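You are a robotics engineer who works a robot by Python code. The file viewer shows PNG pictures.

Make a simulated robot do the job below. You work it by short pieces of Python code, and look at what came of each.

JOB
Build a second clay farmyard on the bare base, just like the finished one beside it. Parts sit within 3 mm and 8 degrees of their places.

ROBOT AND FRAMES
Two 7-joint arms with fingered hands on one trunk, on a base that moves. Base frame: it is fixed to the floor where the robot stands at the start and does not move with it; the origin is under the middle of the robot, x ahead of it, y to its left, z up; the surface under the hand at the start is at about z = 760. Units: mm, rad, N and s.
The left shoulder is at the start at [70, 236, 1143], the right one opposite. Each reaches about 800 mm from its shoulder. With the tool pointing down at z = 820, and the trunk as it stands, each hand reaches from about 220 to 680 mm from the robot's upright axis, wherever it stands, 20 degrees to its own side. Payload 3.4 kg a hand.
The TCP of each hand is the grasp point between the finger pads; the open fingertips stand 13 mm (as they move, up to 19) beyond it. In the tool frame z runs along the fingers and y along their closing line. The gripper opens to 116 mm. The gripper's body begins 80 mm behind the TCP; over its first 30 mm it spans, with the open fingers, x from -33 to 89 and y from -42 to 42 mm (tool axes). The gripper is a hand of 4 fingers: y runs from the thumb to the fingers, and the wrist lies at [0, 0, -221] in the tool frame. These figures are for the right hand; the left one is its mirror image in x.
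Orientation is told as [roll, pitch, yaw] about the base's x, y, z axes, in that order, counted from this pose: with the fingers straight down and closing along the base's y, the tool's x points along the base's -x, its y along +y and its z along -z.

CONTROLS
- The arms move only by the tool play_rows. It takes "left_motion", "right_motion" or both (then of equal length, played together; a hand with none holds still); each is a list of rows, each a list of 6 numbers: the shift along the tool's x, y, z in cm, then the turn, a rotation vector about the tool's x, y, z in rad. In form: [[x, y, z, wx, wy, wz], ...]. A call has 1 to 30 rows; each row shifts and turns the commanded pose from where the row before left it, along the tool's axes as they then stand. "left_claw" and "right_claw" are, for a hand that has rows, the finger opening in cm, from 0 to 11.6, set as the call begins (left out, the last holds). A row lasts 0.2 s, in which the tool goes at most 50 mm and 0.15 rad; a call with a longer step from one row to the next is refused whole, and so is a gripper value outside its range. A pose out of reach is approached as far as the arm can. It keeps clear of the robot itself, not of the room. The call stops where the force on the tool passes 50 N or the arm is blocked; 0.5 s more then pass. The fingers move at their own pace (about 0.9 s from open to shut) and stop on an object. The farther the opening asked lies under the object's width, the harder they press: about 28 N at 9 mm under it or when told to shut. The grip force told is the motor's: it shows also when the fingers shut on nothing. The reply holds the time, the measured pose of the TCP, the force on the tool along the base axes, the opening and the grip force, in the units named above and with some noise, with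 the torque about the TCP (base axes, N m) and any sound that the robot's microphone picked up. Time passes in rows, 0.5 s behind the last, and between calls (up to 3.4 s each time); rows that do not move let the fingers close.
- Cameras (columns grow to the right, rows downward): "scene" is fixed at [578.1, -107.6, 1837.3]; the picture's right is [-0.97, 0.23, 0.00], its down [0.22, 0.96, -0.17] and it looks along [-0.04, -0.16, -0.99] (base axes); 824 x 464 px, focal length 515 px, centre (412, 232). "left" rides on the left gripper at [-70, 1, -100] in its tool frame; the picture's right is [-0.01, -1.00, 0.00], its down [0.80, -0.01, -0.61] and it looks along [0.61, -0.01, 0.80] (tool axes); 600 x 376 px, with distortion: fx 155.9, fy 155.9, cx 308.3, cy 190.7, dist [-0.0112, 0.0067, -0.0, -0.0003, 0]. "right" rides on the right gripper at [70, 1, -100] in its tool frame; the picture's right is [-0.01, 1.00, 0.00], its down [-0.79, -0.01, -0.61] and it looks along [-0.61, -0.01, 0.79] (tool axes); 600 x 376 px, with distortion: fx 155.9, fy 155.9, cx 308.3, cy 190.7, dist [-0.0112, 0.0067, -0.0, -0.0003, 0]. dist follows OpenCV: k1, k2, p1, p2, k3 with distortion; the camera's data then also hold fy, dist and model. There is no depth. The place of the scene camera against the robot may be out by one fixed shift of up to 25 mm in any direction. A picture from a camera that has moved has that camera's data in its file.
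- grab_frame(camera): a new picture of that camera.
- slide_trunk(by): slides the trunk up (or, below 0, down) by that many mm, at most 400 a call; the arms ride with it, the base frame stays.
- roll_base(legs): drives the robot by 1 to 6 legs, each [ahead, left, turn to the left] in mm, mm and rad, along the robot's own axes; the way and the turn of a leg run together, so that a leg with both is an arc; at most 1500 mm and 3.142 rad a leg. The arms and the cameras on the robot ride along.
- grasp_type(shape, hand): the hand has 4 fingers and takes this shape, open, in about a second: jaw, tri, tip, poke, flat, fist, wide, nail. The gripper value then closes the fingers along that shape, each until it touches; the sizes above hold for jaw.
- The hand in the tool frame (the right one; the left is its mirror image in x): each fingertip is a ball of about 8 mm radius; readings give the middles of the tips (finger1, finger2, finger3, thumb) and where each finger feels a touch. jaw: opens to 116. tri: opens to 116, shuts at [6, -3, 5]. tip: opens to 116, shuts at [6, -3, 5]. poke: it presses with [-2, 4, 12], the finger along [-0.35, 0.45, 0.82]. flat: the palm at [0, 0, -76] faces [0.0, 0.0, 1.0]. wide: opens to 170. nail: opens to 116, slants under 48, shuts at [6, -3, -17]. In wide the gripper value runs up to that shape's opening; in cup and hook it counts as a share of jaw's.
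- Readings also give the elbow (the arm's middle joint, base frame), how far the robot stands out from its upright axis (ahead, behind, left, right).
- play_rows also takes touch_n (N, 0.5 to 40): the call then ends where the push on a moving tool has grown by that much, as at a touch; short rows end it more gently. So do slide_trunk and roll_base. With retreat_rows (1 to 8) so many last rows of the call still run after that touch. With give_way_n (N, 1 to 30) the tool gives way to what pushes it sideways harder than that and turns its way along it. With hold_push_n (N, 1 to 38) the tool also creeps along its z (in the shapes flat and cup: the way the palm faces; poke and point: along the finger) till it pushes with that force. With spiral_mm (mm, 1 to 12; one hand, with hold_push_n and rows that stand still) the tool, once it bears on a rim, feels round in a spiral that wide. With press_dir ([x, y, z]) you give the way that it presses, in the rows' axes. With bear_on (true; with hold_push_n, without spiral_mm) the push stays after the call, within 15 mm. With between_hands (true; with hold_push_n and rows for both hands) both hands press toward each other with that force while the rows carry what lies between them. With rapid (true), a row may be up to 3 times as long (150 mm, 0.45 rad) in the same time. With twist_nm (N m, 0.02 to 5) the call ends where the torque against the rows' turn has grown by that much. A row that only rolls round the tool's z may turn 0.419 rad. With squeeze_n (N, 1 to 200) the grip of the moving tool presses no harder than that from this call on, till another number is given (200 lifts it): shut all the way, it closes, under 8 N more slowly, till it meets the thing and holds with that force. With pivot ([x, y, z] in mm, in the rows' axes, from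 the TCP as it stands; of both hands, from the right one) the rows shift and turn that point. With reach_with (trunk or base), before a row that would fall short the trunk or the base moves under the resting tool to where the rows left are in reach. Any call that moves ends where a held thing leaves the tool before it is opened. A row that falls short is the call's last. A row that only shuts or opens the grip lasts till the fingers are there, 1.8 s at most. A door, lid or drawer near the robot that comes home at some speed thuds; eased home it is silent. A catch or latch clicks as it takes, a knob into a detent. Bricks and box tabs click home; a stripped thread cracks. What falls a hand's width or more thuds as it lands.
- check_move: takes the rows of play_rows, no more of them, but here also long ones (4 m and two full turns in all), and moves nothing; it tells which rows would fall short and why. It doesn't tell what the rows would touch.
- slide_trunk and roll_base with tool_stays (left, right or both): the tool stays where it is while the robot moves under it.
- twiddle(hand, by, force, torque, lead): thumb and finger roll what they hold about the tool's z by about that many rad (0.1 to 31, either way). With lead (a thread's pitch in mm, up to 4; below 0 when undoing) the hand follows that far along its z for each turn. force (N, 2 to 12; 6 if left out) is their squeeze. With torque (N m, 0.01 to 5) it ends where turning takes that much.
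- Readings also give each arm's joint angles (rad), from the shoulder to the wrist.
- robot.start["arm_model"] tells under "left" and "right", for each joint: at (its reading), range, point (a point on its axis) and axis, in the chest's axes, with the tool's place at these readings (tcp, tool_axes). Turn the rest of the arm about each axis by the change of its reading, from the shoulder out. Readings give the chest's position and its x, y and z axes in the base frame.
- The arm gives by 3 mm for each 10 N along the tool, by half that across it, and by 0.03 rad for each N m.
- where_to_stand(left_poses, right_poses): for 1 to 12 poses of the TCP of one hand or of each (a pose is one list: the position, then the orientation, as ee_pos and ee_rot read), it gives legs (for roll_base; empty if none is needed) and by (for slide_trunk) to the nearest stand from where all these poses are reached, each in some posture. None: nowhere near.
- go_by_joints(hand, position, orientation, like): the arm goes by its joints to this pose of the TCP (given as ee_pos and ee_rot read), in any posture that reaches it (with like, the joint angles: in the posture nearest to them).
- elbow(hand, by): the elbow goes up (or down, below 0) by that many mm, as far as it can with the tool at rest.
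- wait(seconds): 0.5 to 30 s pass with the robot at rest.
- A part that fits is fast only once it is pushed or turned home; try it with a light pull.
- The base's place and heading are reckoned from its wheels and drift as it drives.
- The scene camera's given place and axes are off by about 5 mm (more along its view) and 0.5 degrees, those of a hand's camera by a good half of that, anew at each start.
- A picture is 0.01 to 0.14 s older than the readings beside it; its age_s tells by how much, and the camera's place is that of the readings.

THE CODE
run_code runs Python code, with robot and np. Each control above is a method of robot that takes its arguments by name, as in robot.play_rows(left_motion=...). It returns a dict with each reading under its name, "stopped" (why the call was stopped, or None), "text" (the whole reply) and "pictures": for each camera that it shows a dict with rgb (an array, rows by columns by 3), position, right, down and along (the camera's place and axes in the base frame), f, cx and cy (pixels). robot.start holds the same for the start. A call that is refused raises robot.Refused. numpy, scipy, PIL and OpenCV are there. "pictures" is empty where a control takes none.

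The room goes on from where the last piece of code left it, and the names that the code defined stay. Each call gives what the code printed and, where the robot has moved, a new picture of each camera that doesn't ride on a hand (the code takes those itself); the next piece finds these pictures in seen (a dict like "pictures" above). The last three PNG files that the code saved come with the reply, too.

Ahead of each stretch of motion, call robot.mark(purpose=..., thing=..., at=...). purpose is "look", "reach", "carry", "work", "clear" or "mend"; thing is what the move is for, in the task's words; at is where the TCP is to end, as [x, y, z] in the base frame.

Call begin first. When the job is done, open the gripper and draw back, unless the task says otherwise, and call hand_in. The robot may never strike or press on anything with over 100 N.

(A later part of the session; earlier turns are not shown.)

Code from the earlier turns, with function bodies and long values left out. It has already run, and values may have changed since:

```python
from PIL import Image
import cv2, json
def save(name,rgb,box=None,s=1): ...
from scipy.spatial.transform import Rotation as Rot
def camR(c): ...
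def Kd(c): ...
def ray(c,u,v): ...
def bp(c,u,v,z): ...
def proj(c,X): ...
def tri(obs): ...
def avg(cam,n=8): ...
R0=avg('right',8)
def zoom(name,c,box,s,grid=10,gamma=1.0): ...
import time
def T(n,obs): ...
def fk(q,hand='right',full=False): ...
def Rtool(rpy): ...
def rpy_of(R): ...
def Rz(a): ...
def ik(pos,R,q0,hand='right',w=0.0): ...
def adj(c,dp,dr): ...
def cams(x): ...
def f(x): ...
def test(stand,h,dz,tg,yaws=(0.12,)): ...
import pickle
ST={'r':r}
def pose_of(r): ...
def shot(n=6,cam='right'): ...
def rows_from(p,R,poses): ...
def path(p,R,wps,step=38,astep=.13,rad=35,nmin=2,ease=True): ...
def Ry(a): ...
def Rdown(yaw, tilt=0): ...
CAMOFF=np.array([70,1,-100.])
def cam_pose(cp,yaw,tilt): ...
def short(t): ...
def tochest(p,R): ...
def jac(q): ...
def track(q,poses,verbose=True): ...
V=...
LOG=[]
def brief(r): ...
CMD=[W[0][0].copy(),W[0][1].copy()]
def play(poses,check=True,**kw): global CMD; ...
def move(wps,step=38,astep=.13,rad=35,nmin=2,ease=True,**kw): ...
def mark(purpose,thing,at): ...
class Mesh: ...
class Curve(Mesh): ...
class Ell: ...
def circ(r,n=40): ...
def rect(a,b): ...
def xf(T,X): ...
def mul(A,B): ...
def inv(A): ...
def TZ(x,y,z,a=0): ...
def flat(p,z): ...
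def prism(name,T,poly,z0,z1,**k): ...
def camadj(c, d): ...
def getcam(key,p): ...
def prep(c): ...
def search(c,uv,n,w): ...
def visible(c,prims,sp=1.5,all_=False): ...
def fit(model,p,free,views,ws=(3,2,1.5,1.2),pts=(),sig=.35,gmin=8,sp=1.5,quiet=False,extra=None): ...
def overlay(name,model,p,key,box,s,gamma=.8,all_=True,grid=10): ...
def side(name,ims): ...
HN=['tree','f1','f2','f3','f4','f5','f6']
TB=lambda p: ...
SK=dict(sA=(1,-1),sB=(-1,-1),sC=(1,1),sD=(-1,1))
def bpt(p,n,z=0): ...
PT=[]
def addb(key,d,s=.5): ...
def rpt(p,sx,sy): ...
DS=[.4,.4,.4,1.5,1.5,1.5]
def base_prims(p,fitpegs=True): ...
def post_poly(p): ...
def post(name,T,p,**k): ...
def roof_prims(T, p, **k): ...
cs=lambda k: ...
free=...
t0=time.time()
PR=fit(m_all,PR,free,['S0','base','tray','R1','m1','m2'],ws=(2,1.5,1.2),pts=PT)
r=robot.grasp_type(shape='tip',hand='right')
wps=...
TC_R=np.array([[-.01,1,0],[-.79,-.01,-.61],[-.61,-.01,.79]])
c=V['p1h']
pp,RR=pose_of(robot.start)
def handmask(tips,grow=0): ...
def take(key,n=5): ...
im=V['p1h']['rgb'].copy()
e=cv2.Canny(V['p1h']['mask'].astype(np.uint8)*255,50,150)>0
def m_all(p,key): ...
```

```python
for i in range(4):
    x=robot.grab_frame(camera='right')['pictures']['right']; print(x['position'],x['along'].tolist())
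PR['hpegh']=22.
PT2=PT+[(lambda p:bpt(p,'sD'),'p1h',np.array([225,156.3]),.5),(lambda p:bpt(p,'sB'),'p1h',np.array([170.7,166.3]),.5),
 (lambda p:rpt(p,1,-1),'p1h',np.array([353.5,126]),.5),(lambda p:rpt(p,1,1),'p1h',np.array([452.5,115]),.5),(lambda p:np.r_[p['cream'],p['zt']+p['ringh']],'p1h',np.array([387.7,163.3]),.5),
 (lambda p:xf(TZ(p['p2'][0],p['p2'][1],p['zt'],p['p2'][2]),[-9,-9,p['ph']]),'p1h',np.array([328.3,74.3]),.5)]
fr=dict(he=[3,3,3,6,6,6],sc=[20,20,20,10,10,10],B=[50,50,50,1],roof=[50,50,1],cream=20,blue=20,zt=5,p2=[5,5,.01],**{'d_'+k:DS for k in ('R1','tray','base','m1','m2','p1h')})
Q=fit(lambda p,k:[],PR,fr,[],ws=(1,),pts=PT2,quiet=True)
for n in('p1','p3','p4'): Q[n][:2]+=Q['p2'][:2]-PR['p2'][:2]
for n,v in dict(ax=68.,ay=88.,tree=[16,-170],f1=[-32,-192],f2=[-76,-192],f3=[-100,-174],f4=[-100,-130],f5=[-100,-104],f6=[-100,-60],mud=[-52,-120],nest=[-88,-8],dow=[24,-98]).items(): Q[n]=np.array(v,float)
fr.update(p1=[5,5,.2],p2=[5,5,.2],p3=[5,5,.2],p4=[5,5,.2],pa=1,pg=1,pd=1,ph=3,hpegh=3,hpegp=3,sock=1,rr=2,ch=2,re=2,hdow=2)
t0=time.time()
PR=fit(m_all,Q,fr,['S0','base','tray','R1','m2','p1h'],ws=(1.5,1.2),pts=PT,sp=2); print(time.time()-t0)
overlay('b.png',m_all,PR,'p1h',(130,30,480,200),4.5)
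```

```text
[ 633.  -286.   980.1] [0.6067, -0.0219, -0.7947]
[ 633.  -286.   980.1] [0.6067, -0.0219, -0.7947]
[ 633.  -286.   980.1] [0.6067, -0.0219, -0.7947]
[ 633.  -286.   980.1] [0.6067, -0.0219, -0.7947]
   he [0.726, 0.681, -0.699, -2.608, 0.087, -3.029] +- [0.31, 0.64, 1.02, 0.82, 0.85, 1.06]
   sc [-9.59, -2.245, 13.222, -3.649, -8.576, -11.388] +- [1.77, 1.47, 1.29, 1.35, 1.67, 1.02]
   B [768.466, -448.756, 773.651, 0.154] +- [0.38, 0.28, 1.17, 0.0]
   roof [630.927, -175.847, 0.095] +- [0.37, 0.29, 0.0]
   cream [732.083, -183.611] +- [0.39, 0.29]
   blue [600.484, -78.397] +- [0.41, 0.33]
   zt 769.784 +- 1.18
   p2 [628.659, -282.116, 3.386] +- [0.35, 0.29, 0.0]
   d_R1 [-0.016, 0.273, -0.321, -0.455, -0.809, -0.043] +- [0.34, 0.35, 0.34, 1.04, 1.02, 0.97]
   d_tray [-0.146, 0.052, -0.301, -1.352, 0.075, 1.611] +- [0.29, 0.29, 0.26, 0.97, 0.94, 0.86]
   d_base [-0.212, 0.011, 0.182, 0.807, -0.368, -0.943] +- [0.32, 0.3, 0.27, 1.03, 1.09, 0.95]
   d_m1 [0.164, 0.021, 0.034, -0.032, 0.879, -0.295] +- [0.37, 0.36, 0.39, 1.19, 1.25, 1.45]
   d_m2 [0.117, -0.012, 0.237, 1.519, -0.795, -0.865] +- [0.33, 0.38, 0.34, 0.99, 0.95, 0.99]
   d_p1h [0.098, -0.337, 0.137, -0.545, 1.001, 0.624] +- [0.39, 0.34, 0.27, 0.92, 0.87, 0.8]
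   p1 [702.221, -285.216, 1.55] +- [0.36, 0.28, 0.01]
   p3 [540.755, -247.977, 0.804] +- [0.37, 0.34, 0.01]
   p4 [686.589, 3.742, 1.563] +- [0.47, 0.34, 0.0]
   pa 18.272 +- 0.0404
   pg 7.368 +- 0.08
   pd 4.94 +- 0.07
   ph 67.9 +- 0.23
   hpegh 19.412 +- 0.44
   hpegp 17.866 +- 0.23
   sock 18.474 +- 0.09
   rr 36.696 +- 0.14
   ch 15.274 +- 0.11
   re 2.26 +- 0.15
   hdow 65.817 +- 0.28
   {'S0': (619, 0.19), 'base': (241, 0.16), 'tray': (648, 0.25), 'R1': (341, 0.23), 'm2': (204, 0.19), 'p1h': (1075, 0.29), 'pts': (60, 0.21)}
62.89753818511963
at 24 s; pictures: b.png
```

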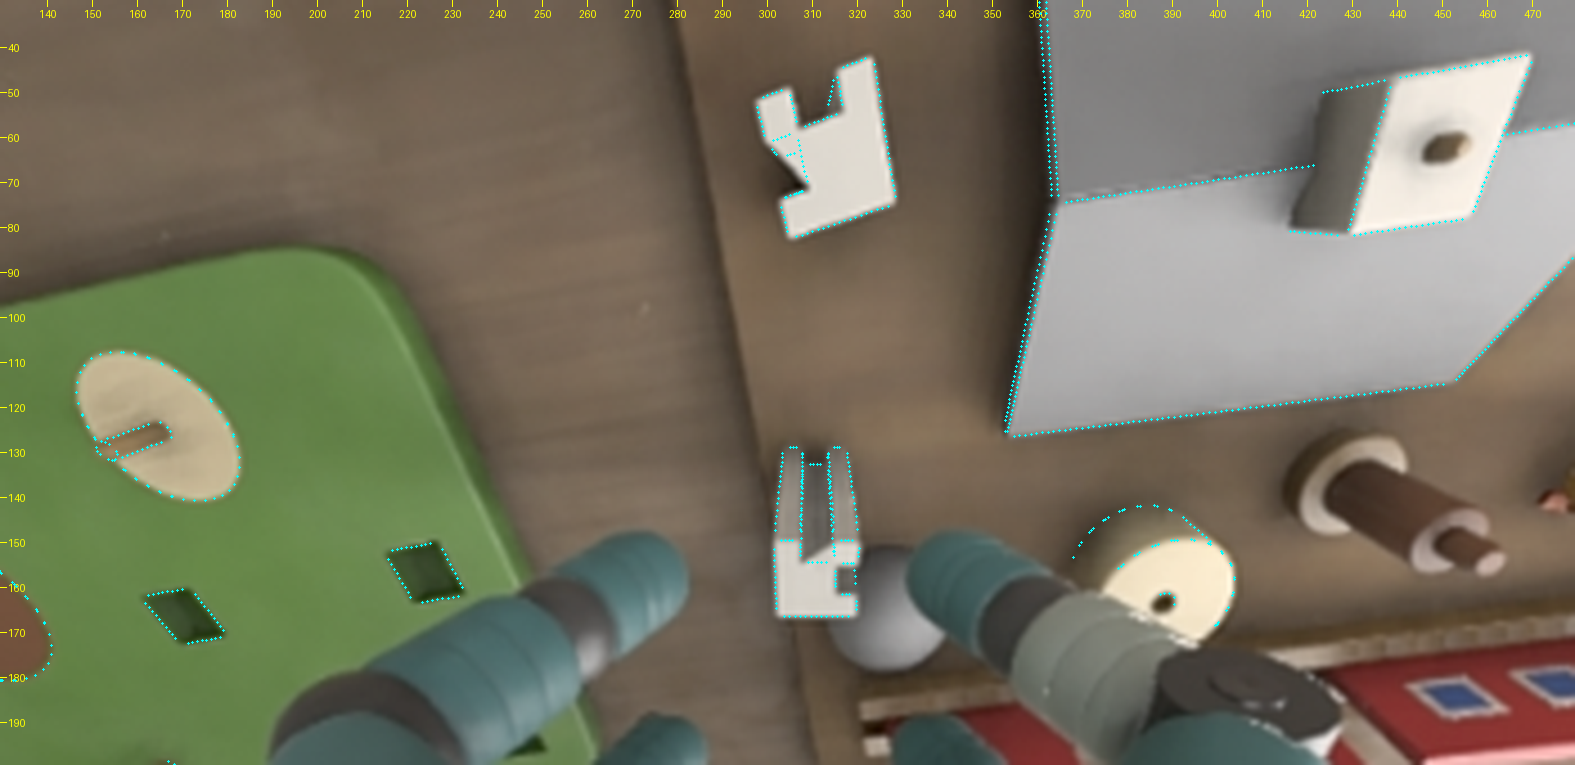

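```python
PR.update(dome=np.array([750.,-264]),dr=20.,dh=12.,dz=20.)
def dome_prims(T,p,**k): return [Ell('dome',xf(T,[0,0,p['dh']]),T[1]@np.diag([p['dr'],p['dr'],p['dz']]),zmin=T[0][2]+p['dh']-.5,**k),prism('domec',T,circ(p['dr']-.05,32),0,p['dh'],**k)]
def m_d(p,key): return dome_prims(TZ(*p['dome'],p['zt']),p)+[post('p1',TZ(p['p1'][0],p['p1'][1],p['zt'],p['p1'][2]),p,fit=False)]
print(bp(cs('tray'),251.5,86,785),bp(cs('S0'),325,262.7,785),bp(cs('base'),277.5,259,785))
PR=fit(m_d,PR,dict(dome=9,dr=2,dh=9,dz=5),['S0','base','tray','p1h'],ws=(3,2,1.5,1.2))
side('a.png',[overlay(None,m_d,PR,'tray',(230,60,275,110),9),overlay(None,m_d,PR,'base',(255,235,300,285),9),overlay(None,m_d,PR,'p1h',(305,140,350,190),9)])
# finished model
m1c,m2c=cs('m1'),cs('m2')
E={}
E['pig_tail']=T('pig tail',[(m1c,387.7,80.3),(m2c,347.3,144.5)])
E['pig_e1']=T('pig ear',[(m1c,366.5,92.8),(m2c,315.5,134.3)]);E['pig_e2']=T('pig ear',[(m1c,374.7,103.7),(m2c,318,149.7)])
E['pig_s']=T('pig snout',[(m1c,362.7,105),(m2c,308.3,147.7)])
E['hen_t']=T('hen tail',[(m1c,330.2,164),(m2c,230.5,186.2)]);E['hen_b']=T('hen beak',[(m1c,353.7,142.7),(m2c,273.5,180)]);E['hen_h']=T('hen head',[(m1c,348,148.2),(m2c,262.5,181.5)])
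E['v_t']=T('vane tail',[(m1c,304.8,103.7),(m2c,186,39)]);E['v_c']=T('vane comb',[(m1c,294.5,112.7),(m2c,155.5,29.3)]);E['v_b']=T('vane beak',[(m1c,291.7,117.7),(m2c,154.5,38.5)]);T('vane body',[(m1c,299,110.7),(m2c,181,48.7)])
E['r1']=T('ridge',[(m1c,271.3,147.3),(m2c,147.5,93.5)]);E['r2']=T('ridge',[(m1c,333.5,79.7),(m2c,269.7,76.7)])
E['e1']=T('eave',[(m1c,298.8,171),(m2c,178,159.3)]);E['e2']=T('eave',[(m1c,354,117.7),(m2c,282.5,144.5)]);T('eave b',[(m1c,304.5,56),(m2c,272,62)])
E['fa']=T('fpost',[(m1c,365.7,140.3),(m2c,290.7,187.7)]);E['fb']=T('fpost',[(m1c,423,87.3),(m2c,379,174.3)]);T('fpost',[(m1c,386.3,120),(m2c,324.7,183)]);T('fpost',[(m1c,398.7,109.5),(m2c,344.5,179)]);T('fpost',[(m1c,408.5,41),(m2c,381,124)])
T('dome',[(m1c,340.7,49),(m2c,306.3,75)]);T('crown',[(m1c,388,2),(m2c,366.5,76)])
ang=lambda a,b_:np.degrees(np.arctan2(*(E[b_]-E[a])[1::-1]))
print('ridge',ang('r2','r1'),'eave',ang('e2','e1'),'fence',ang('fb','fa'),'pig',ang('pig_tail','pig_s'),ang('pig_e1','pig_e2')-90,'hen',ang('hen_b','hen_t'),ang('hen_h','hen_t'),'vane',ang('v_t','v_b'),ang('v_t','v_c'))
```

```text
[ 741.16 -262.56  785.  ] [ 742.04 -260.63  785.  ] [ 744.08 -272.04  785.  ]
   dome [746.892, -263.749] +- [0.16, 0.11]
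   dr 17.786 +- 0.1
   dh 10.694 +- 0.49
   dz 31.763 +- 0.8
   {'S0': (46, 0.7), 'base': (30, 0.47), 'tray': (28, 0.55), 'p1h': (24, 0.39)}
pig tail [ 633.94 -960.82  800.7 ] [[-0.1, 0.2], [0.1, -0.1]]
pig ear [ 656.05 -922.37  819.33] [[0.1, -0.2], [-0.2, 0.2]]
pig ear [ 636.11 -916.38  820.46] [[0.2, -0.3], [-0.3, 0.3]]
pig snout [ 648.97 -909.57  806.57] [[0.0, -0.0], [-0.0, 0.0]]
hen tail [ 643.1  -799.63  806.57] [[0.0, 0.4], [0.4, -0.4]]
hen beak [ 627.65 -852.24  807.69] [[-0.0, 0.2], [0.2, -0.2]]
hen head [ 631.27 -839.21  808.89] [[-0.0, 0.3], [0.3, -0.3]]
vane tail [ 720.93 -846.05  905.02] [[-0.0, 0.2], [0.2, -0.2]]
vane comb [ 725.38 -831.99  911.73] [[-0.0, 0.2], [0.2, -0.2]]
vane beak [ 726.41 -826.67  907.13] [[-0.0, 0.0], [0.0, -0.0]]
vane body [ 723.93 -837.8   898.83] [[-0.0, 0.0], [0.0, -0.0]]
ridge [ 739.45 -780.86  865.51] [[0.0, 0.3], [0.3, -0.2]]
ridge [ 707.82 -894.81  865.53] [[0.0, -0.1], [-0.0, 0.1]]
eave [ 688.05 -764.36  830.41] [[0.0, 0.0], [0.0, -0.0]]
eave [ 654.53 -879.99  831.78] [[-0.0, 0.0], [0.0, -0.0]]
eave b [ 759.48 -910.04  832.4 ] [[-0.0, 0.0], [0.0, -0.0]]
fpost [ 610.46 -867.5   802.81] [[0.0, -0.1], [-0.1, 0.1]]
fpost [ 579.63 -978.5   805.77] [[-0.4, 0.5], [0.6, -0.3]]
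fpost [ 598.76 -911.37  801.82] [[-0.3, 0.8], [0.7, -0.7]]
fpost [ 592.23 -934.92  804.9 ] [[-0.0, 0.0], [0.0, -0.0]]
fpost [  639.98 -1013.27   805.61] [[-0.2, 0.3], [0.3, -0.2]]
dome [ 719.75 -939.03  838.28] [[-0.0, 0.0], [0.0, -0.0]]
crown [  694.82 -1010.5    831.72] [[-1.2, 2.1], [1.4, -1.2]]
ridge 74.48749349691865 eave 73.8317146692007 fence 74.47663142866351 pig 73.65396455067288 73.27237346529895 hen 73.63508668349266 73.34739293802137 vane 74.20674451026731 72.4444106028991
at 24 s; pictures: a.png
```

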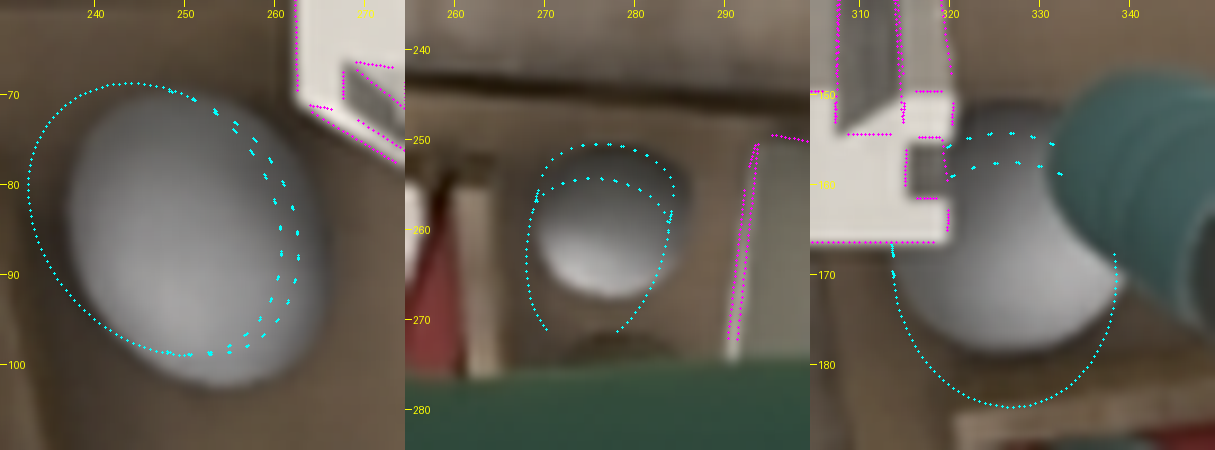

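```python
PR.update(dome=np.array([743.,-261.5]),dr=20.,dh=3.,dz=20.)
def m_d(p,key):
    d=dome_prims(TZ(*p['dome'],p['zt']),p); d[1].fit=False
    return d+[Curve('dc',xf(TZ(*p['dome'],p['zt']),flat(circ(p['dr']),0)))]+[post('p1',TZ(p['p1'][0],p['p1'][1],p['zt'],p['p1'][2]),p,fit=False)]
PR=fit(m_d,PR,dict(dome=9,dr=2,dh=3,dz=5),['S0','base','tray','p1h'],ws=(2,1.5,1.2))
side('a.png',[overlay(None,m_d,PR,'tray',(230,60,275,110),9),overlay(None,m_d,PR,'base',(255,235,300,285),9),overlay(None,m_d,PR,'p1h',(305,140,350,190),9)])
```

```text
dome [743.401, -262.003] +- [0.14, 0.08]
   dr 19.905 +- 0.1
   dh 5.762 +- 0.97
   dz 19.609 +- 1.41
   {'S0': (42, 0.26), 'base': (32, 0.24), 'tray': (54, 0.17), 'p1h': (30, 0.21)}
at 24 s; pictures: a.png
```

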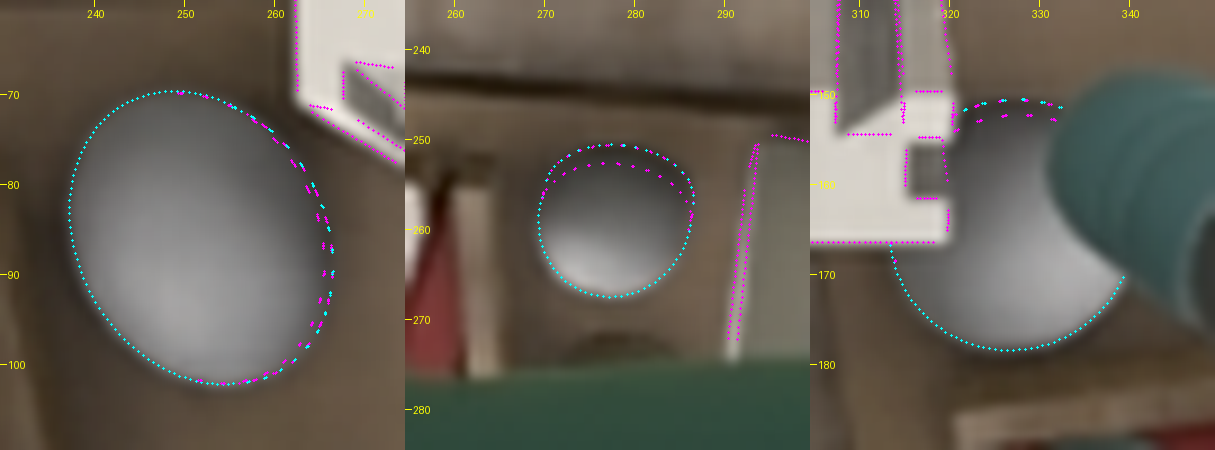

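```python
PINCH=np.array([19.,0,5])
def at_pinch(X,R,off=PINCH): return (np.array(X,float)-R@off,R)
g=at_pinch([PR['p1'][0],PR['p1'][1],810],Rdown(PR['p1'][2]-np.pi/2))
mark('reach','first barn post',g[0])
move([(g[0]+[0,0,32],g[1]),g],step=22,rad=15)
take('p1g0')
def m_post(nm):
    def m(p,key): return [post(nm,TZ(p[nm][0],p[nm][1],p['zt'],p[nm][2]),p)]
    return m
Q=fit(m_post('p1'),PR,dict(p1=[2,2,.05],zt=2),['p1g0'],ws=(2,1.2,1.))
def toolpose(key):  # TCP pose from the nominal camera pose
    c=V[key]; R=camR(c).T@MOUNT_R; return np.array(c['position'])-R@MOUNT_P,R
ms=[(Rtool(robot.start['right_ee_rot']),np.array(robot.start['right_ee_pos']),R0),(Rtool(LOG[0]['right_ee_rot']),np.array(LOG[0]['right_ee_pos']),V['base'])]
for i,k in ((1,'m1'),(2,'m2'),(3,'p1h'),(4,'p1g0')): ms.append((Rtool(LOG[i]['right_ee_rot']),np.array(LOG[i]['right_ee_pos']),V[k]))
for R_,p_,c in ms: print(R_.T@(c['position']-p_),1e3*Rot.from_matrix((camR(c)@R_)@camR(dict(right=TC_R[0],down=TC_R[1],along=TC_R[2])).T).as_rotvec())
overlay('a.png',m_post('p1'),Q,'p1g0',(240,90,380,260),6)
```

```text
t 25.7 pos [722.4, -286.0, 814.9] rot [-0.005, 0.001, -0.018] F [0.4, -0.1, 0.6] T [0.0, -0.02, 0.03] gap 34.0 grip 0.0 q [1.95 0.78 1.87 1.72 1.35 0.98 0.85]  {"right joints allow a turn about the tool's z of": [2.094, -4.363]}
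   err [ 1.18 -0.38 -0.1 ] [-4.98  1.1   3.1 ]
   p1 [701.961, -285.437, 1.552] +- [0.11, 0.03, 0.0]
   zt 769.276 +- 0.17
   {'p1g0': (239, 0.28)}
[ 70.4    0.7  -98.77] [-5.46 -1.38  1.41]
[ 69.99   3.17 -99.18] [-5.64 -2.12  2.95]
[ 70.04   0.76 -98.03] [-5.72 -4.68 -0.17]
[ 68.49   2.54 -98.92] [-3.95 -1.98  3.55]
[ 69.62  -0.05 -99.47] [-6.22 -0.97  0.58]
[ 71.54   0.92 -98.43] [-5.85 -1.94 -0.39]
at 26 s; pictures: scene, a.png
```

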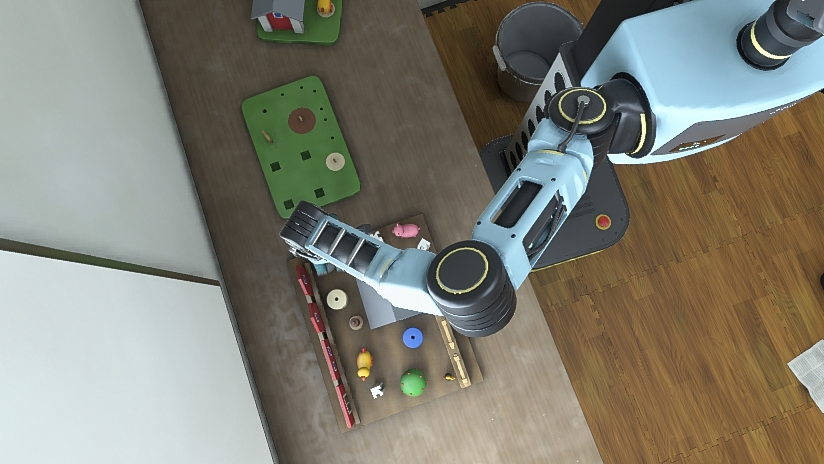

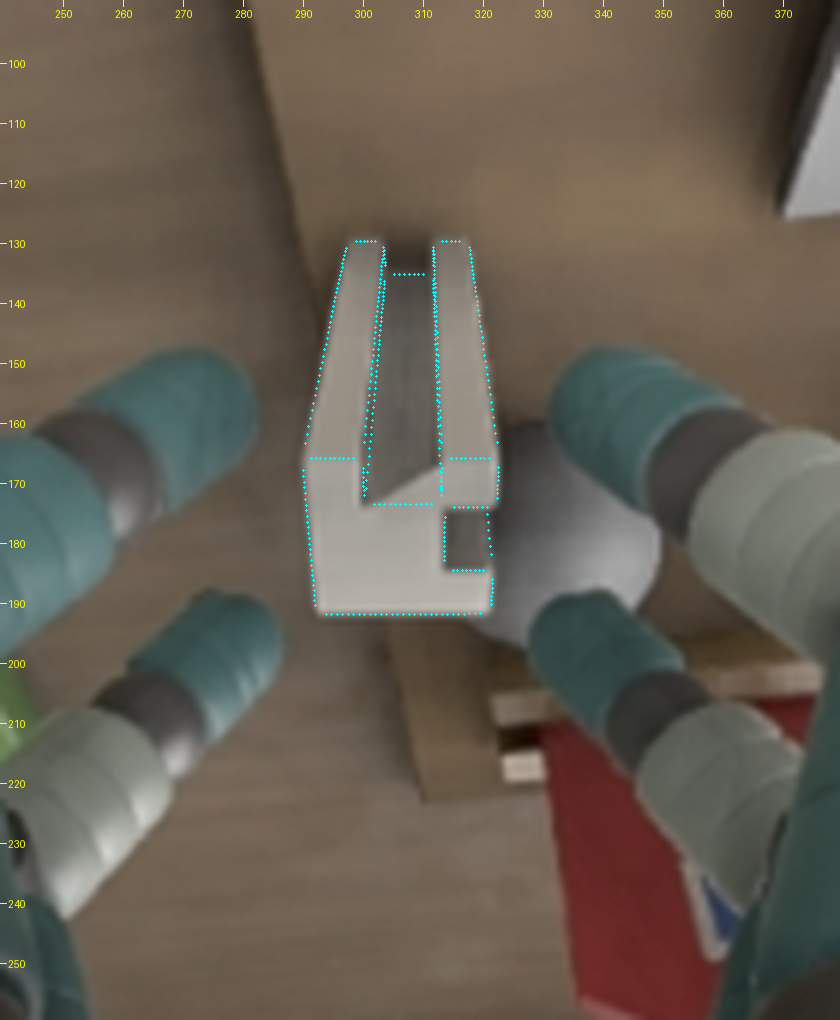

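```python
MOUNT_P=np.array([70.,1.,-99.6]); MOUNT_R=Rot.from_matrix([camR(c)@R_ for R_,p_,c in ms]).mean().as_matrix()
def rel(key,Tw): return mul(inv(toolpose(key)),Tw)
tp=toolpose('p1g0'); print('tool-cmd',tp[0]-CMD[0],1e3*Rot.from_matrix(tp[1]@CMD[1].T).as_rotvec())
print('post in tool',xf(inv(tp),[Q['p1'][0],Q['p1'][1],810]))
def still(n=1,**kw): return play([(CMD[0].copy(),CMD[1].copy())]*n,check=False,**kw)
r=still(1,right_claw=0,squeeze_n=7); print(r['text'])
take('p1g1')
def T6(v): return (np.array(v[:3],float),Rz(v[3])@Rot.from_rotvec([v[4],v[5],0]).as_matrix())
def m_h(p,key): return [post('held',T6(p['h']),p)]
Q['h']=np.array([Q['p1'][0],Q['p1'][1],Q['zt'],Q['p1'][2],0,0])
Q=fit(m_h,Q,dict(h=[2,2,2,.05,.05,.05]),['p1g1'],ws=(3,1.5,1.))
overlay('a.png',m_h,Q,'p1g1',(240,90,380,260),6)
```

```text
tool-cmd [-0.39 -0.46 -1.29] [-4.11  1.44  1.6 ]
post in tool [18.87  0.29  3.73]
t 27.2 pos [722.4, -286.0, 814.9] rot [-0.005, -0.001, -0.018] F [0.4, -0.3, 0.2] T [0.02, -0.01, -0.02] gap 7.7 grip 2.4 q [1.95 0.78 1.87 1.72 1.35 0.98 0.85]  {'right_mean force': [0.24, -0.07, 0.21], 'right_touch': [[19.0, 11.4, 5.8], None, None, [19.6, -6.7, 4.5]], "right joints allow a turn about the tool's z of": [2.094, -4.363]}
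   err [ 1.18 -0.38 -0.1 ] [-5.02 -0.9   3.1 ]
time: 27.2
left_ee_pos: [-51.6, 137.4, 1067.8]
left_ee_rot: [0.001, 0.001, 1.645]
left_ft_force: [0.6, -0.9, 0.6]
left_mean force: [0.13, -0.14, -0.06]
left_torque: [0.02, -0.02, -0.02]
left_finger_gap: 116.1
left_grip_force: 0.0
left_shape: jaw
left_fingertips: [[-19.8, 66.5, 4.6], [19.0, 66.0, 5.4], [19.2, -66.1, 5.4], [-19.3, -66.2, 5.4]]
left_joint angles: [1.696, 0.3, -1.279, 1.129, -1.602, 1.92, -0.728]
left_elbow: [-231.8, -88.3, 1183.5]
right_ee_pos: [722.4, -286.0, 814.9]
right_ee_rot: [-0.005, -0.001, -0.018]
right_ft_force: [0.4, -0.3, 0.2]
right_mean force: [0.24, -0.07, 0.21]
right_torque: [0.02, -0.01, -0.02]
right_finger_gap: 7.7
right_grip_force: 2.4
right_shape: tip
right_fingertips: [[19.2, 17.1, 5.3], [-19.5, 8.0, 5.1], [-19.5, -7.9, 4.7], [18.6, -13.5, 5.1]]
right_touch: [[19.0, 11.4, 5.8], -, -, [19.6, -6.7, 4.5]]
right_joint angles: [1.951, 0.775, 1.871, 1.723, 1.346, 0.977, 0.852]
right_elbow: [511.2, -133.4, 1200.4]
right joints allow a turn about the tool's z of: [2.094, -4.363]
trunk travel left (down, up): [-650.0, 290.0]
robot x, y, heading: [86.1, -404.7, 1.647]
stands out: [646.0, 263.0, 363.0, 696.0]
chest position: [86.9, -402.5, 1143.5]
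chest axes: [[-0.0755, 0.9971, -0.0024], [-0.9971, -0.0755, 0.0015], [0.0014, 0.0025, 1.0]]
   h [701.874, -285.459, 768.243, 1.553, 0.02, 0.037] +- [0.13, 0.08, 0.31, 0.01, 0.0, 0.0]
   {'p1g1': (164, 0.27)}
at 27 s; pictures: scene, a.png
```

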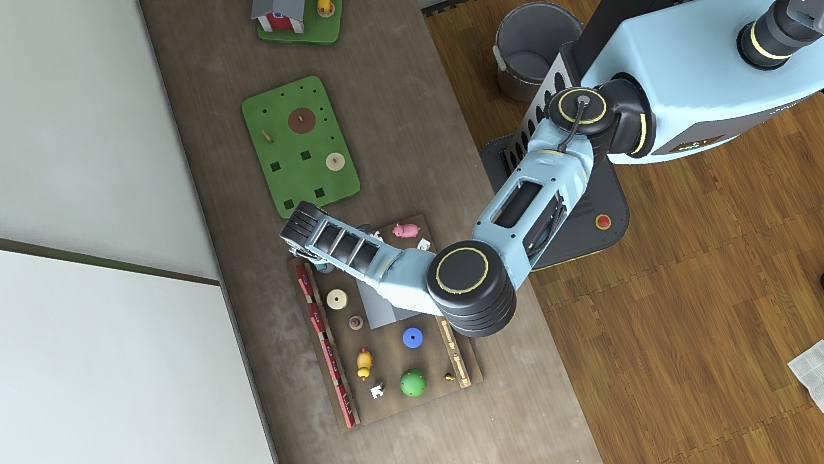

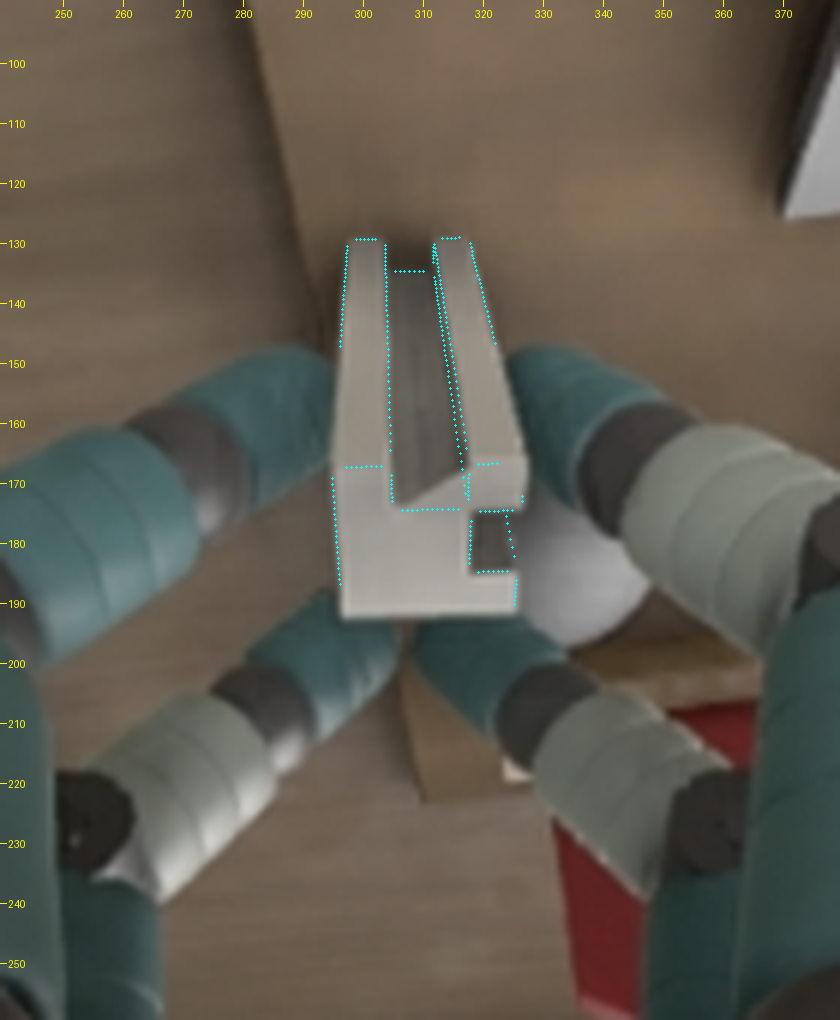

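```python
PALM=np.zeros((376,600),np.uint8); cv2.fillPoly(PALM,[np.array([(168,282),(256,271),(358,272),(444,282),(510,376),(90,376)],np.int32)],1); PALM=PALM>0
def fingers(key,grow=0):
    Tt=toolpose(key); out=[]
    for t in V[key]['tips']:
        t=np.array(t); s=np.sign(t[1]); mid=np.array([t[0],s*(37+.17*abs(t[1])),-44]); bs=np.array([t[0],s*27,-78])
        for a,b_,r0,r1,n in ((t,mid,8.2,12,9),(mid,bs,13,13,4)):
            for u in np.linspace(0,1,n): out.append(Ell('fg',xf(Tt,a+(b_-a)*u),r0+(r1-r0)*u+grow,fit=False))
    return out
src=open('lib.py').read().replace("for m2 in prims:","for m2 in list(prims)+c.get('occ',[]):")
open('lib.py','w').write(src); exec(src)
def take(key,n=4):
    V[key]=shot(n); V[key]['tips']=np.array(ST['r']['right_fingertips']); V[key]['mask']=PALM; V[key]['occ']=fingers(key,.6)
    V[key]['r']={k:v for k,v in ST['r'].items() if k!='pictures'}; V[key]['cmd']=(CMD[0].copy(),CMD[1].copy()); PR['d_'+key]=np.zeros(6)
    tp=toolpose(key); print(key,'tool-cmd',tp[0]-CMD[0],1e3*Rot.from_matrix(tp[1]@CMD[1].T).as_rotvec(),'tips',V[key]['tips'].tolist(),ST['r'].get('right_touch'))
for k in('p1g0','p1g1'): V[k]['mask']=PALM; V[k]['occ']=fingers(k,.6)
def brief(r):
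    s='t %.1f pos %s F %s T %s gap %.1f grip %.1f q %s'%(r['time'],r['right_ee_pos'],r.get('right_mean force',r['right_ft_force']),r['right_torque'],r['right_finger_gap'],r['right_grip_force'],np.array(r['right_joint angles']))
    ex={k:v for k,v in r.items() if k not in robot.start and not k.startswith('left') and not k.startswith('right joints allow') and k not in('right_touch','right_mean force')}
    print(s, 'STOPPED '+str(r['stopped']) if r['stopped'] else '', ex if ex else '')
def play(poses,check=True,**kw):
    global CMD
    rows=rows_from(CMD[0],CMD[1],poses)
    if check:
        t=short(robot.check_move(right_motion=rows)['text'])
        if 'every row is in reach' not in t: print('CHECK:',t); raise RuntimeError('not in reach')
    r=robot.play_rows(right_motion=rows,**kw); ST['r']=r; LOG.append({k:v for k,v in r.items() if k!='pictures'})
    CMD=[poses[-1][0].copy(),poses[-1][1].copy()]; brief(r)
    return r
Q=fit(m_h,Q,dict(h=[2,2,.3,.05,.05,.05]),['p1g1'],ws=(1.5,1.))
H=mul(inv(toolpose('p1g0')),TZ(Q['p1'][0],Q['p1'][1],Q['zt'],Q['p1'][2]))   # post in the tool, as it stood
print(H)
def sock_T(p,n,z=0):
    yaw={'sA':np.pi/2,'sB':0,'sC':np.pi,'sD':-np.pi/2}[n]; return mul(TB(p),TZ(SK[n][0]*34,SK[n][1]*44,z,yaw))
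tgt=mul(sock_T(PR,'sC',7),inv(H)); print(tgt[0],rpy_of(tgt[1]))
mark('carry','first barn post',tgt[0])
move([(CMD[0]+[0,0,42],CMD[1]),(tgt[0]+[0,0,30],tgt[1]),tgt],rad=22,step=30,squeeze_n=14)
take('p1a')
Q=dict(PR); Q['hh']=np.zeros(6)
def held_T(p,key,H0):
    d=p['hh']; c=PINCH
    Rd=Rot.from_rotvec(np.asarray(d[3:])).as_matrix(); return mul(toolpose(key),mul((c-Rd@c+d[:3],Rd),H0))
def m_a(p,key): return base_prims(p)+[post('held',held_T(p,key,H),p)]
Q['hh']=np.array([0,1.8,0,0,0,0.])
overlay('a.png',m_a,Q,'p1a',(200,0,460,230),5)
```

```text
h [701.773, -285.459, 768.521, 1.555, 0.018, 0.038] +- [0.11, 0.07, 0.17, 0.0, 0.0, 0.0]
   {'p1g1': (233, 0.22)}
(array([18.81,  0.45, 44.46]), array([[ 0.,  1.,  0.],
       [ 1., -0., -0.],
       [-0.,  0., -1.]]))
[ 792.68 -381.36  825.08] [-0.    0.    1.72]
t 31.4 pos [792.9, -381.2, 824.5] F [0.2, 1.0, 0.0] T [0.01, -0.01, -0.01] gap 7.5 grip 13.6 q [ 2.18  1.15  1.64  1.33  1.14  1.03 -0.86]  
p1a tool-cmd [-0.85  0.27 -1.17] [-7.45  2.03 -0.01] tips [[18.6, 13.1, 3.7], [-18.9, 5.1, 2.8], [-18.8, -4.7, 3.5], [18.7, -11.2, 4.7]] [[17.8, 11.1, 2.9], None, None, [18.0, -6.6, 3.8]]
at 31 s; pictures: scene, a.png
```

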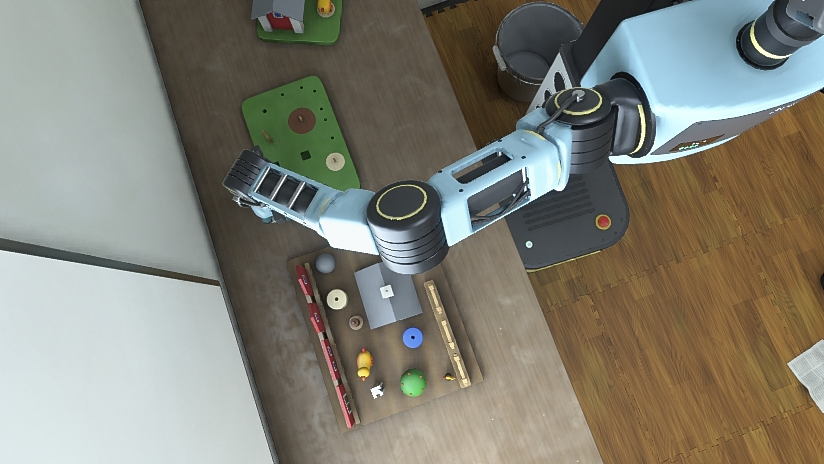

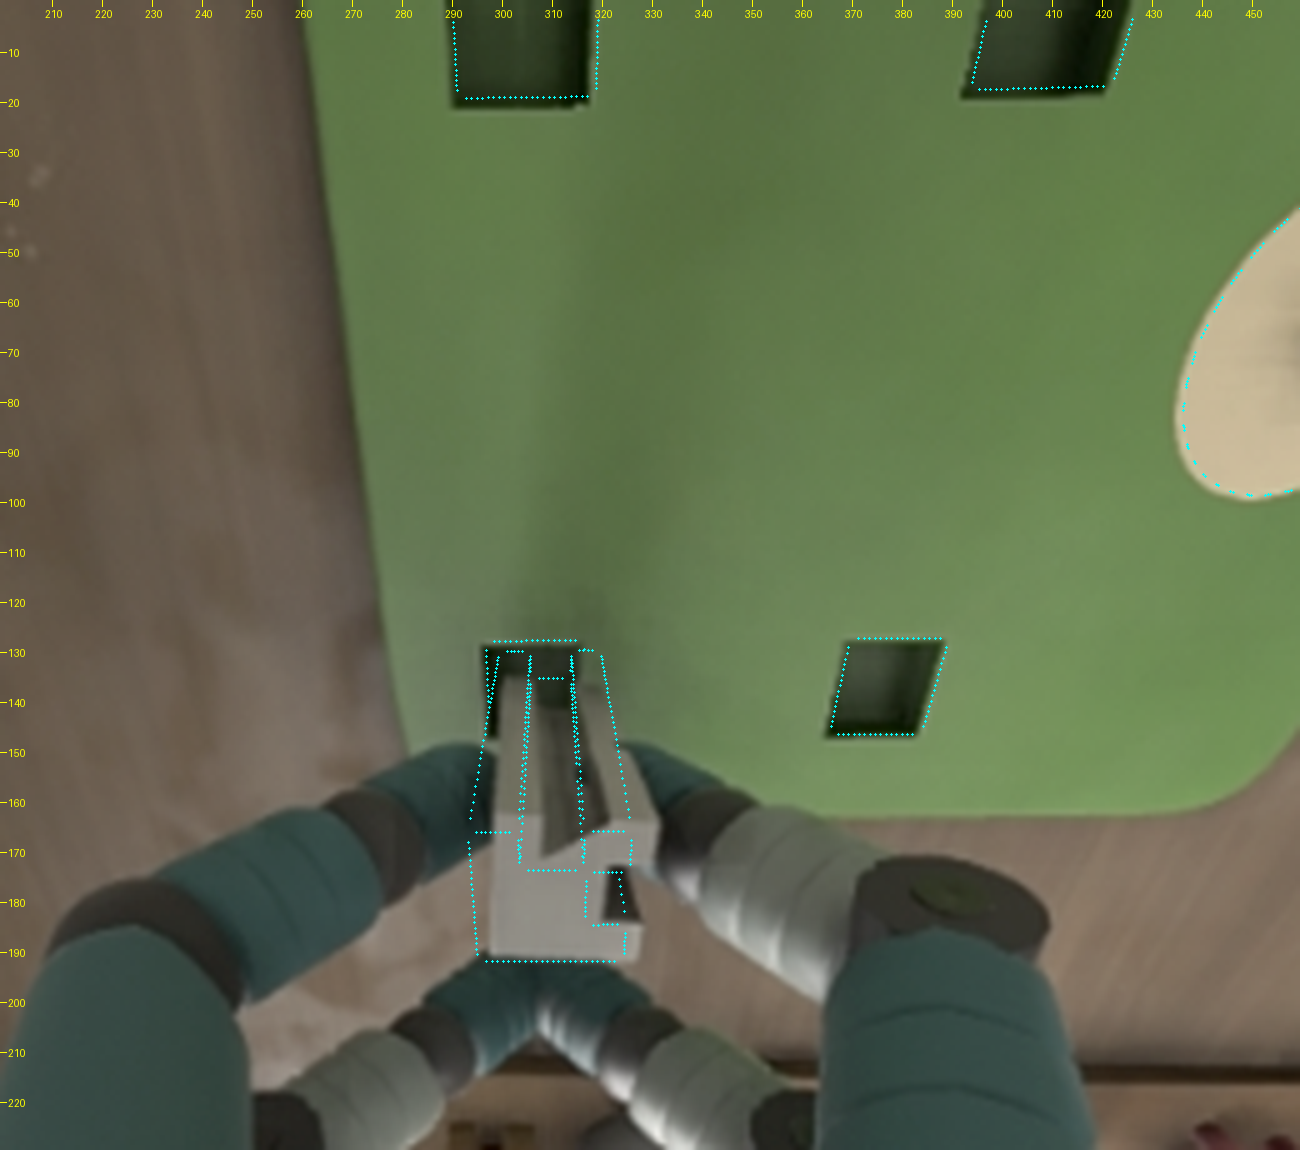

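```python
def cam_only(p,key): return [m for m in base_prims(p)]+[post('held',held_T(p,key,H),p,fit=False)]
Q['hh']=np.array([0,1.8,-1,.03,-.08,0.])
Q=fit(cam_only,Q,dict(B=[3,3,3,.02],sock=1),['p1a'],ws=(3,1.5,1.),sp=1)
def m_b(p,key): return [post('held',held_T(p,key,H),p)]
cpt=lambda X:(lambda p:xf(held_T(p,'p1a',H),X))
pts=[(cpt([-9,9,68]),'p1a',np.array([298.2,162.5]),.5),(cpt([9,9,68]),'p1a',np.array([331.2,163.5]),.5),(cpt([-9,-9,68]),'p1a',np.array([297.3,190.7]),.5),(cpt([9,-9,68]),'p1a',np.array([327,191.7]),.5),(cpt([-9,9,0]),'p1a',np.array([300,134.7]),.7)]
Q=fit(lambda p,k:[],Q,dict(hh=[3,3,3,.2,.2,.2]),[],ws=(1,),pts=pts)
Q=fit(m_b,Q,dict(hh=[3,3,3,.2,.2,.2]),['p1a'],ws=(1.5,1.,1.),sp=1,gmin=4)
def report(Tp,Tt):
    D=mul(inv(Tt),Tp); print('part in target frame: pos',D[0],'rot deg',np.degrees(Rot.from_matrix(D[1]).as_rotvec())); return D
report(held_T(Q,'p1a',H),sock_T(Q,'sC'))
side('a.png',[zoom(None,V['p1a'],(280,115,345,205),11,gamma=.7),overlay(None,m_a,Q,'p1a',(280,115,345,205),11,gamma=.7)])
```

```text
B [769.081, -447.858, 773.351, 0.157] +- [0.0286, 0.022, 0.0455, 0.0003]
   sock 18.68 +- 0.0369
   {'p1a': (497, 0.19)}
   hh [-0.407, 2.954, -1.835, 0.035, -0.1, 0.068] +- [0.52, 0.28, 0.83, 0.01, 0.01, 0.01]
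   {'pts': (5, 0.13)}
   hh [-1.068, 2.947, -1.155, 0.034, -0.103, 0.083] +- [0.09, 0.03, 0.16, 0.0, 0.0, 0.0]
   {'p1a': (280, 0.2)}
part in target frame: pos [ 2.97 -4.33  7.61] rot deg [-5.5   1.81 -4.86]
at 31 s; pictures: a.png
```

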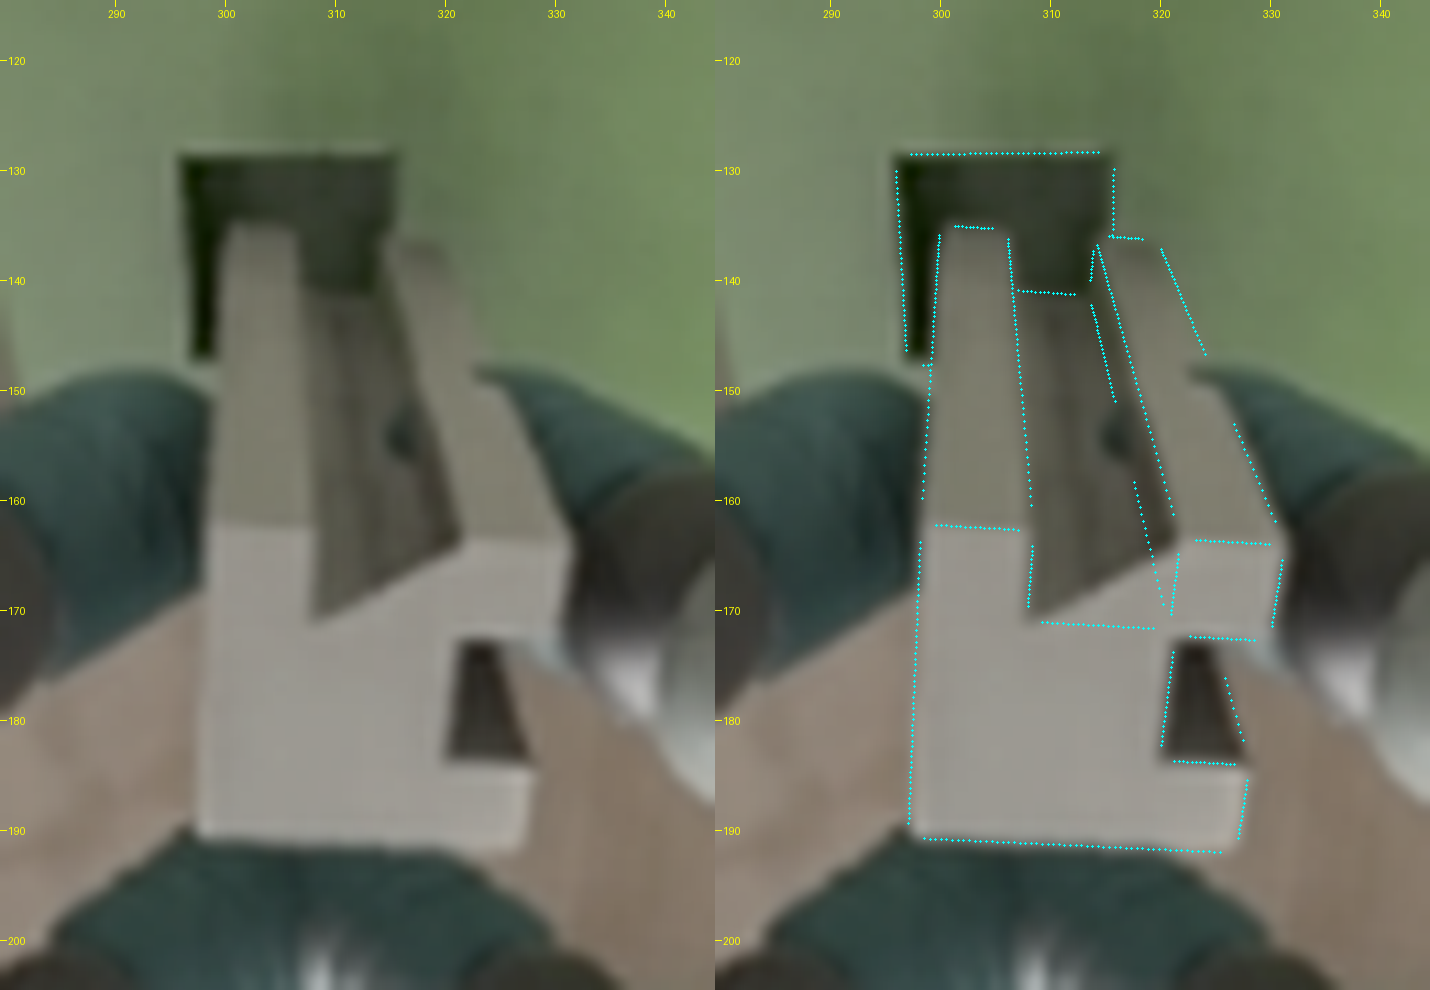

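```python
PR['sock']=18.7
def cmd_for(Tnow,Twant,key):
    D=mul(Twant,inv(Tnow)); return mul(D,V[key]['cmd'])
H=mul(inv(toolpose('p1a')),held_T(Q,'p1a',H)); Q['hh']=np.zeros(6)
g=cmd_for(held_T(Q,'p1a',H),sock_T(Q,'sC',2.5),'p1a'); print(g[0],rpy_of(g[1]))
mark('carry','first barn post',g[0])
move([g],step=6,astep=.05,nmin=3)
take('p1b')
def measure(key,Q,H,held,hs=[1,1,.5,.03,.03,.03],others=lambda p:[],bs=[2,2,.7,.01],ws=(2,1.2,1.)):
    Q=dict(Q); Q['hh']=np.zeros(6); Q['d_'+key]=np.zeros(6)
    m=lambda p,k: base_prims(p)+others(p)+held(held_T(p,k,H),p)
    Q=fit(m,Q,dict(B=bs,hh=hs),[key],ws=ws,sp=1,gmin=4); return Q,m
Q,m=measure('p1b',Q,H,lambda T_,p:[post('held',T_,p)])
report(held_T(Q,'p1b',H),sock_T(Q,'sC'))
side('a.png',[zoom(None,V['p1b'],(280,115,345,205),9,gamma=.7),overlay(None,m,Q,'p1b',(280,115,345,205),9,gamma=.7)])
```

```text
[ 795.63 -380.82  818.36] [0.03 0.1  1.81]
t 32.9 pos [795.7, -381.7, 817.4] F [-0.6, -0.5, -0.4] T [0.02, 0.01, 0.03] gap 7.5 grip 14.2 q [ 2.12  1.14  1.72  1.3   1.03  0.98 -0.84]  
p1b tool-cmd [-1.25 -0.59 -0.9 ] [-1.01  3.3   0.54] tips [[18.6, 13.1, 3.7], [-18.9, 5.1, 2.8], [-18.8, -4.7, 3.5], [18.7, -11.2, 4.7]] [[17.4, 11.3, 2.6], None, None, [18.1, -4.6, 3.6]]
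   B [767.784, -448.475, 774.114, 0.156] +- [0.0304, 0.0235, 0.0485, 0.0003]
   hh [-0.182, 0.093, 0.043, -0.001, -0.003, -0.003] +- [0.09, 0.03, 0.15, 0.0, 0.0, 0.0]
   {'p1b': (781, 0.18)}
part in target frame: pos [-0.65 -0.41  1.84] rot deg [-0.56 -0.14  0.28]
at 33 s; pictures: scene, a.png
```

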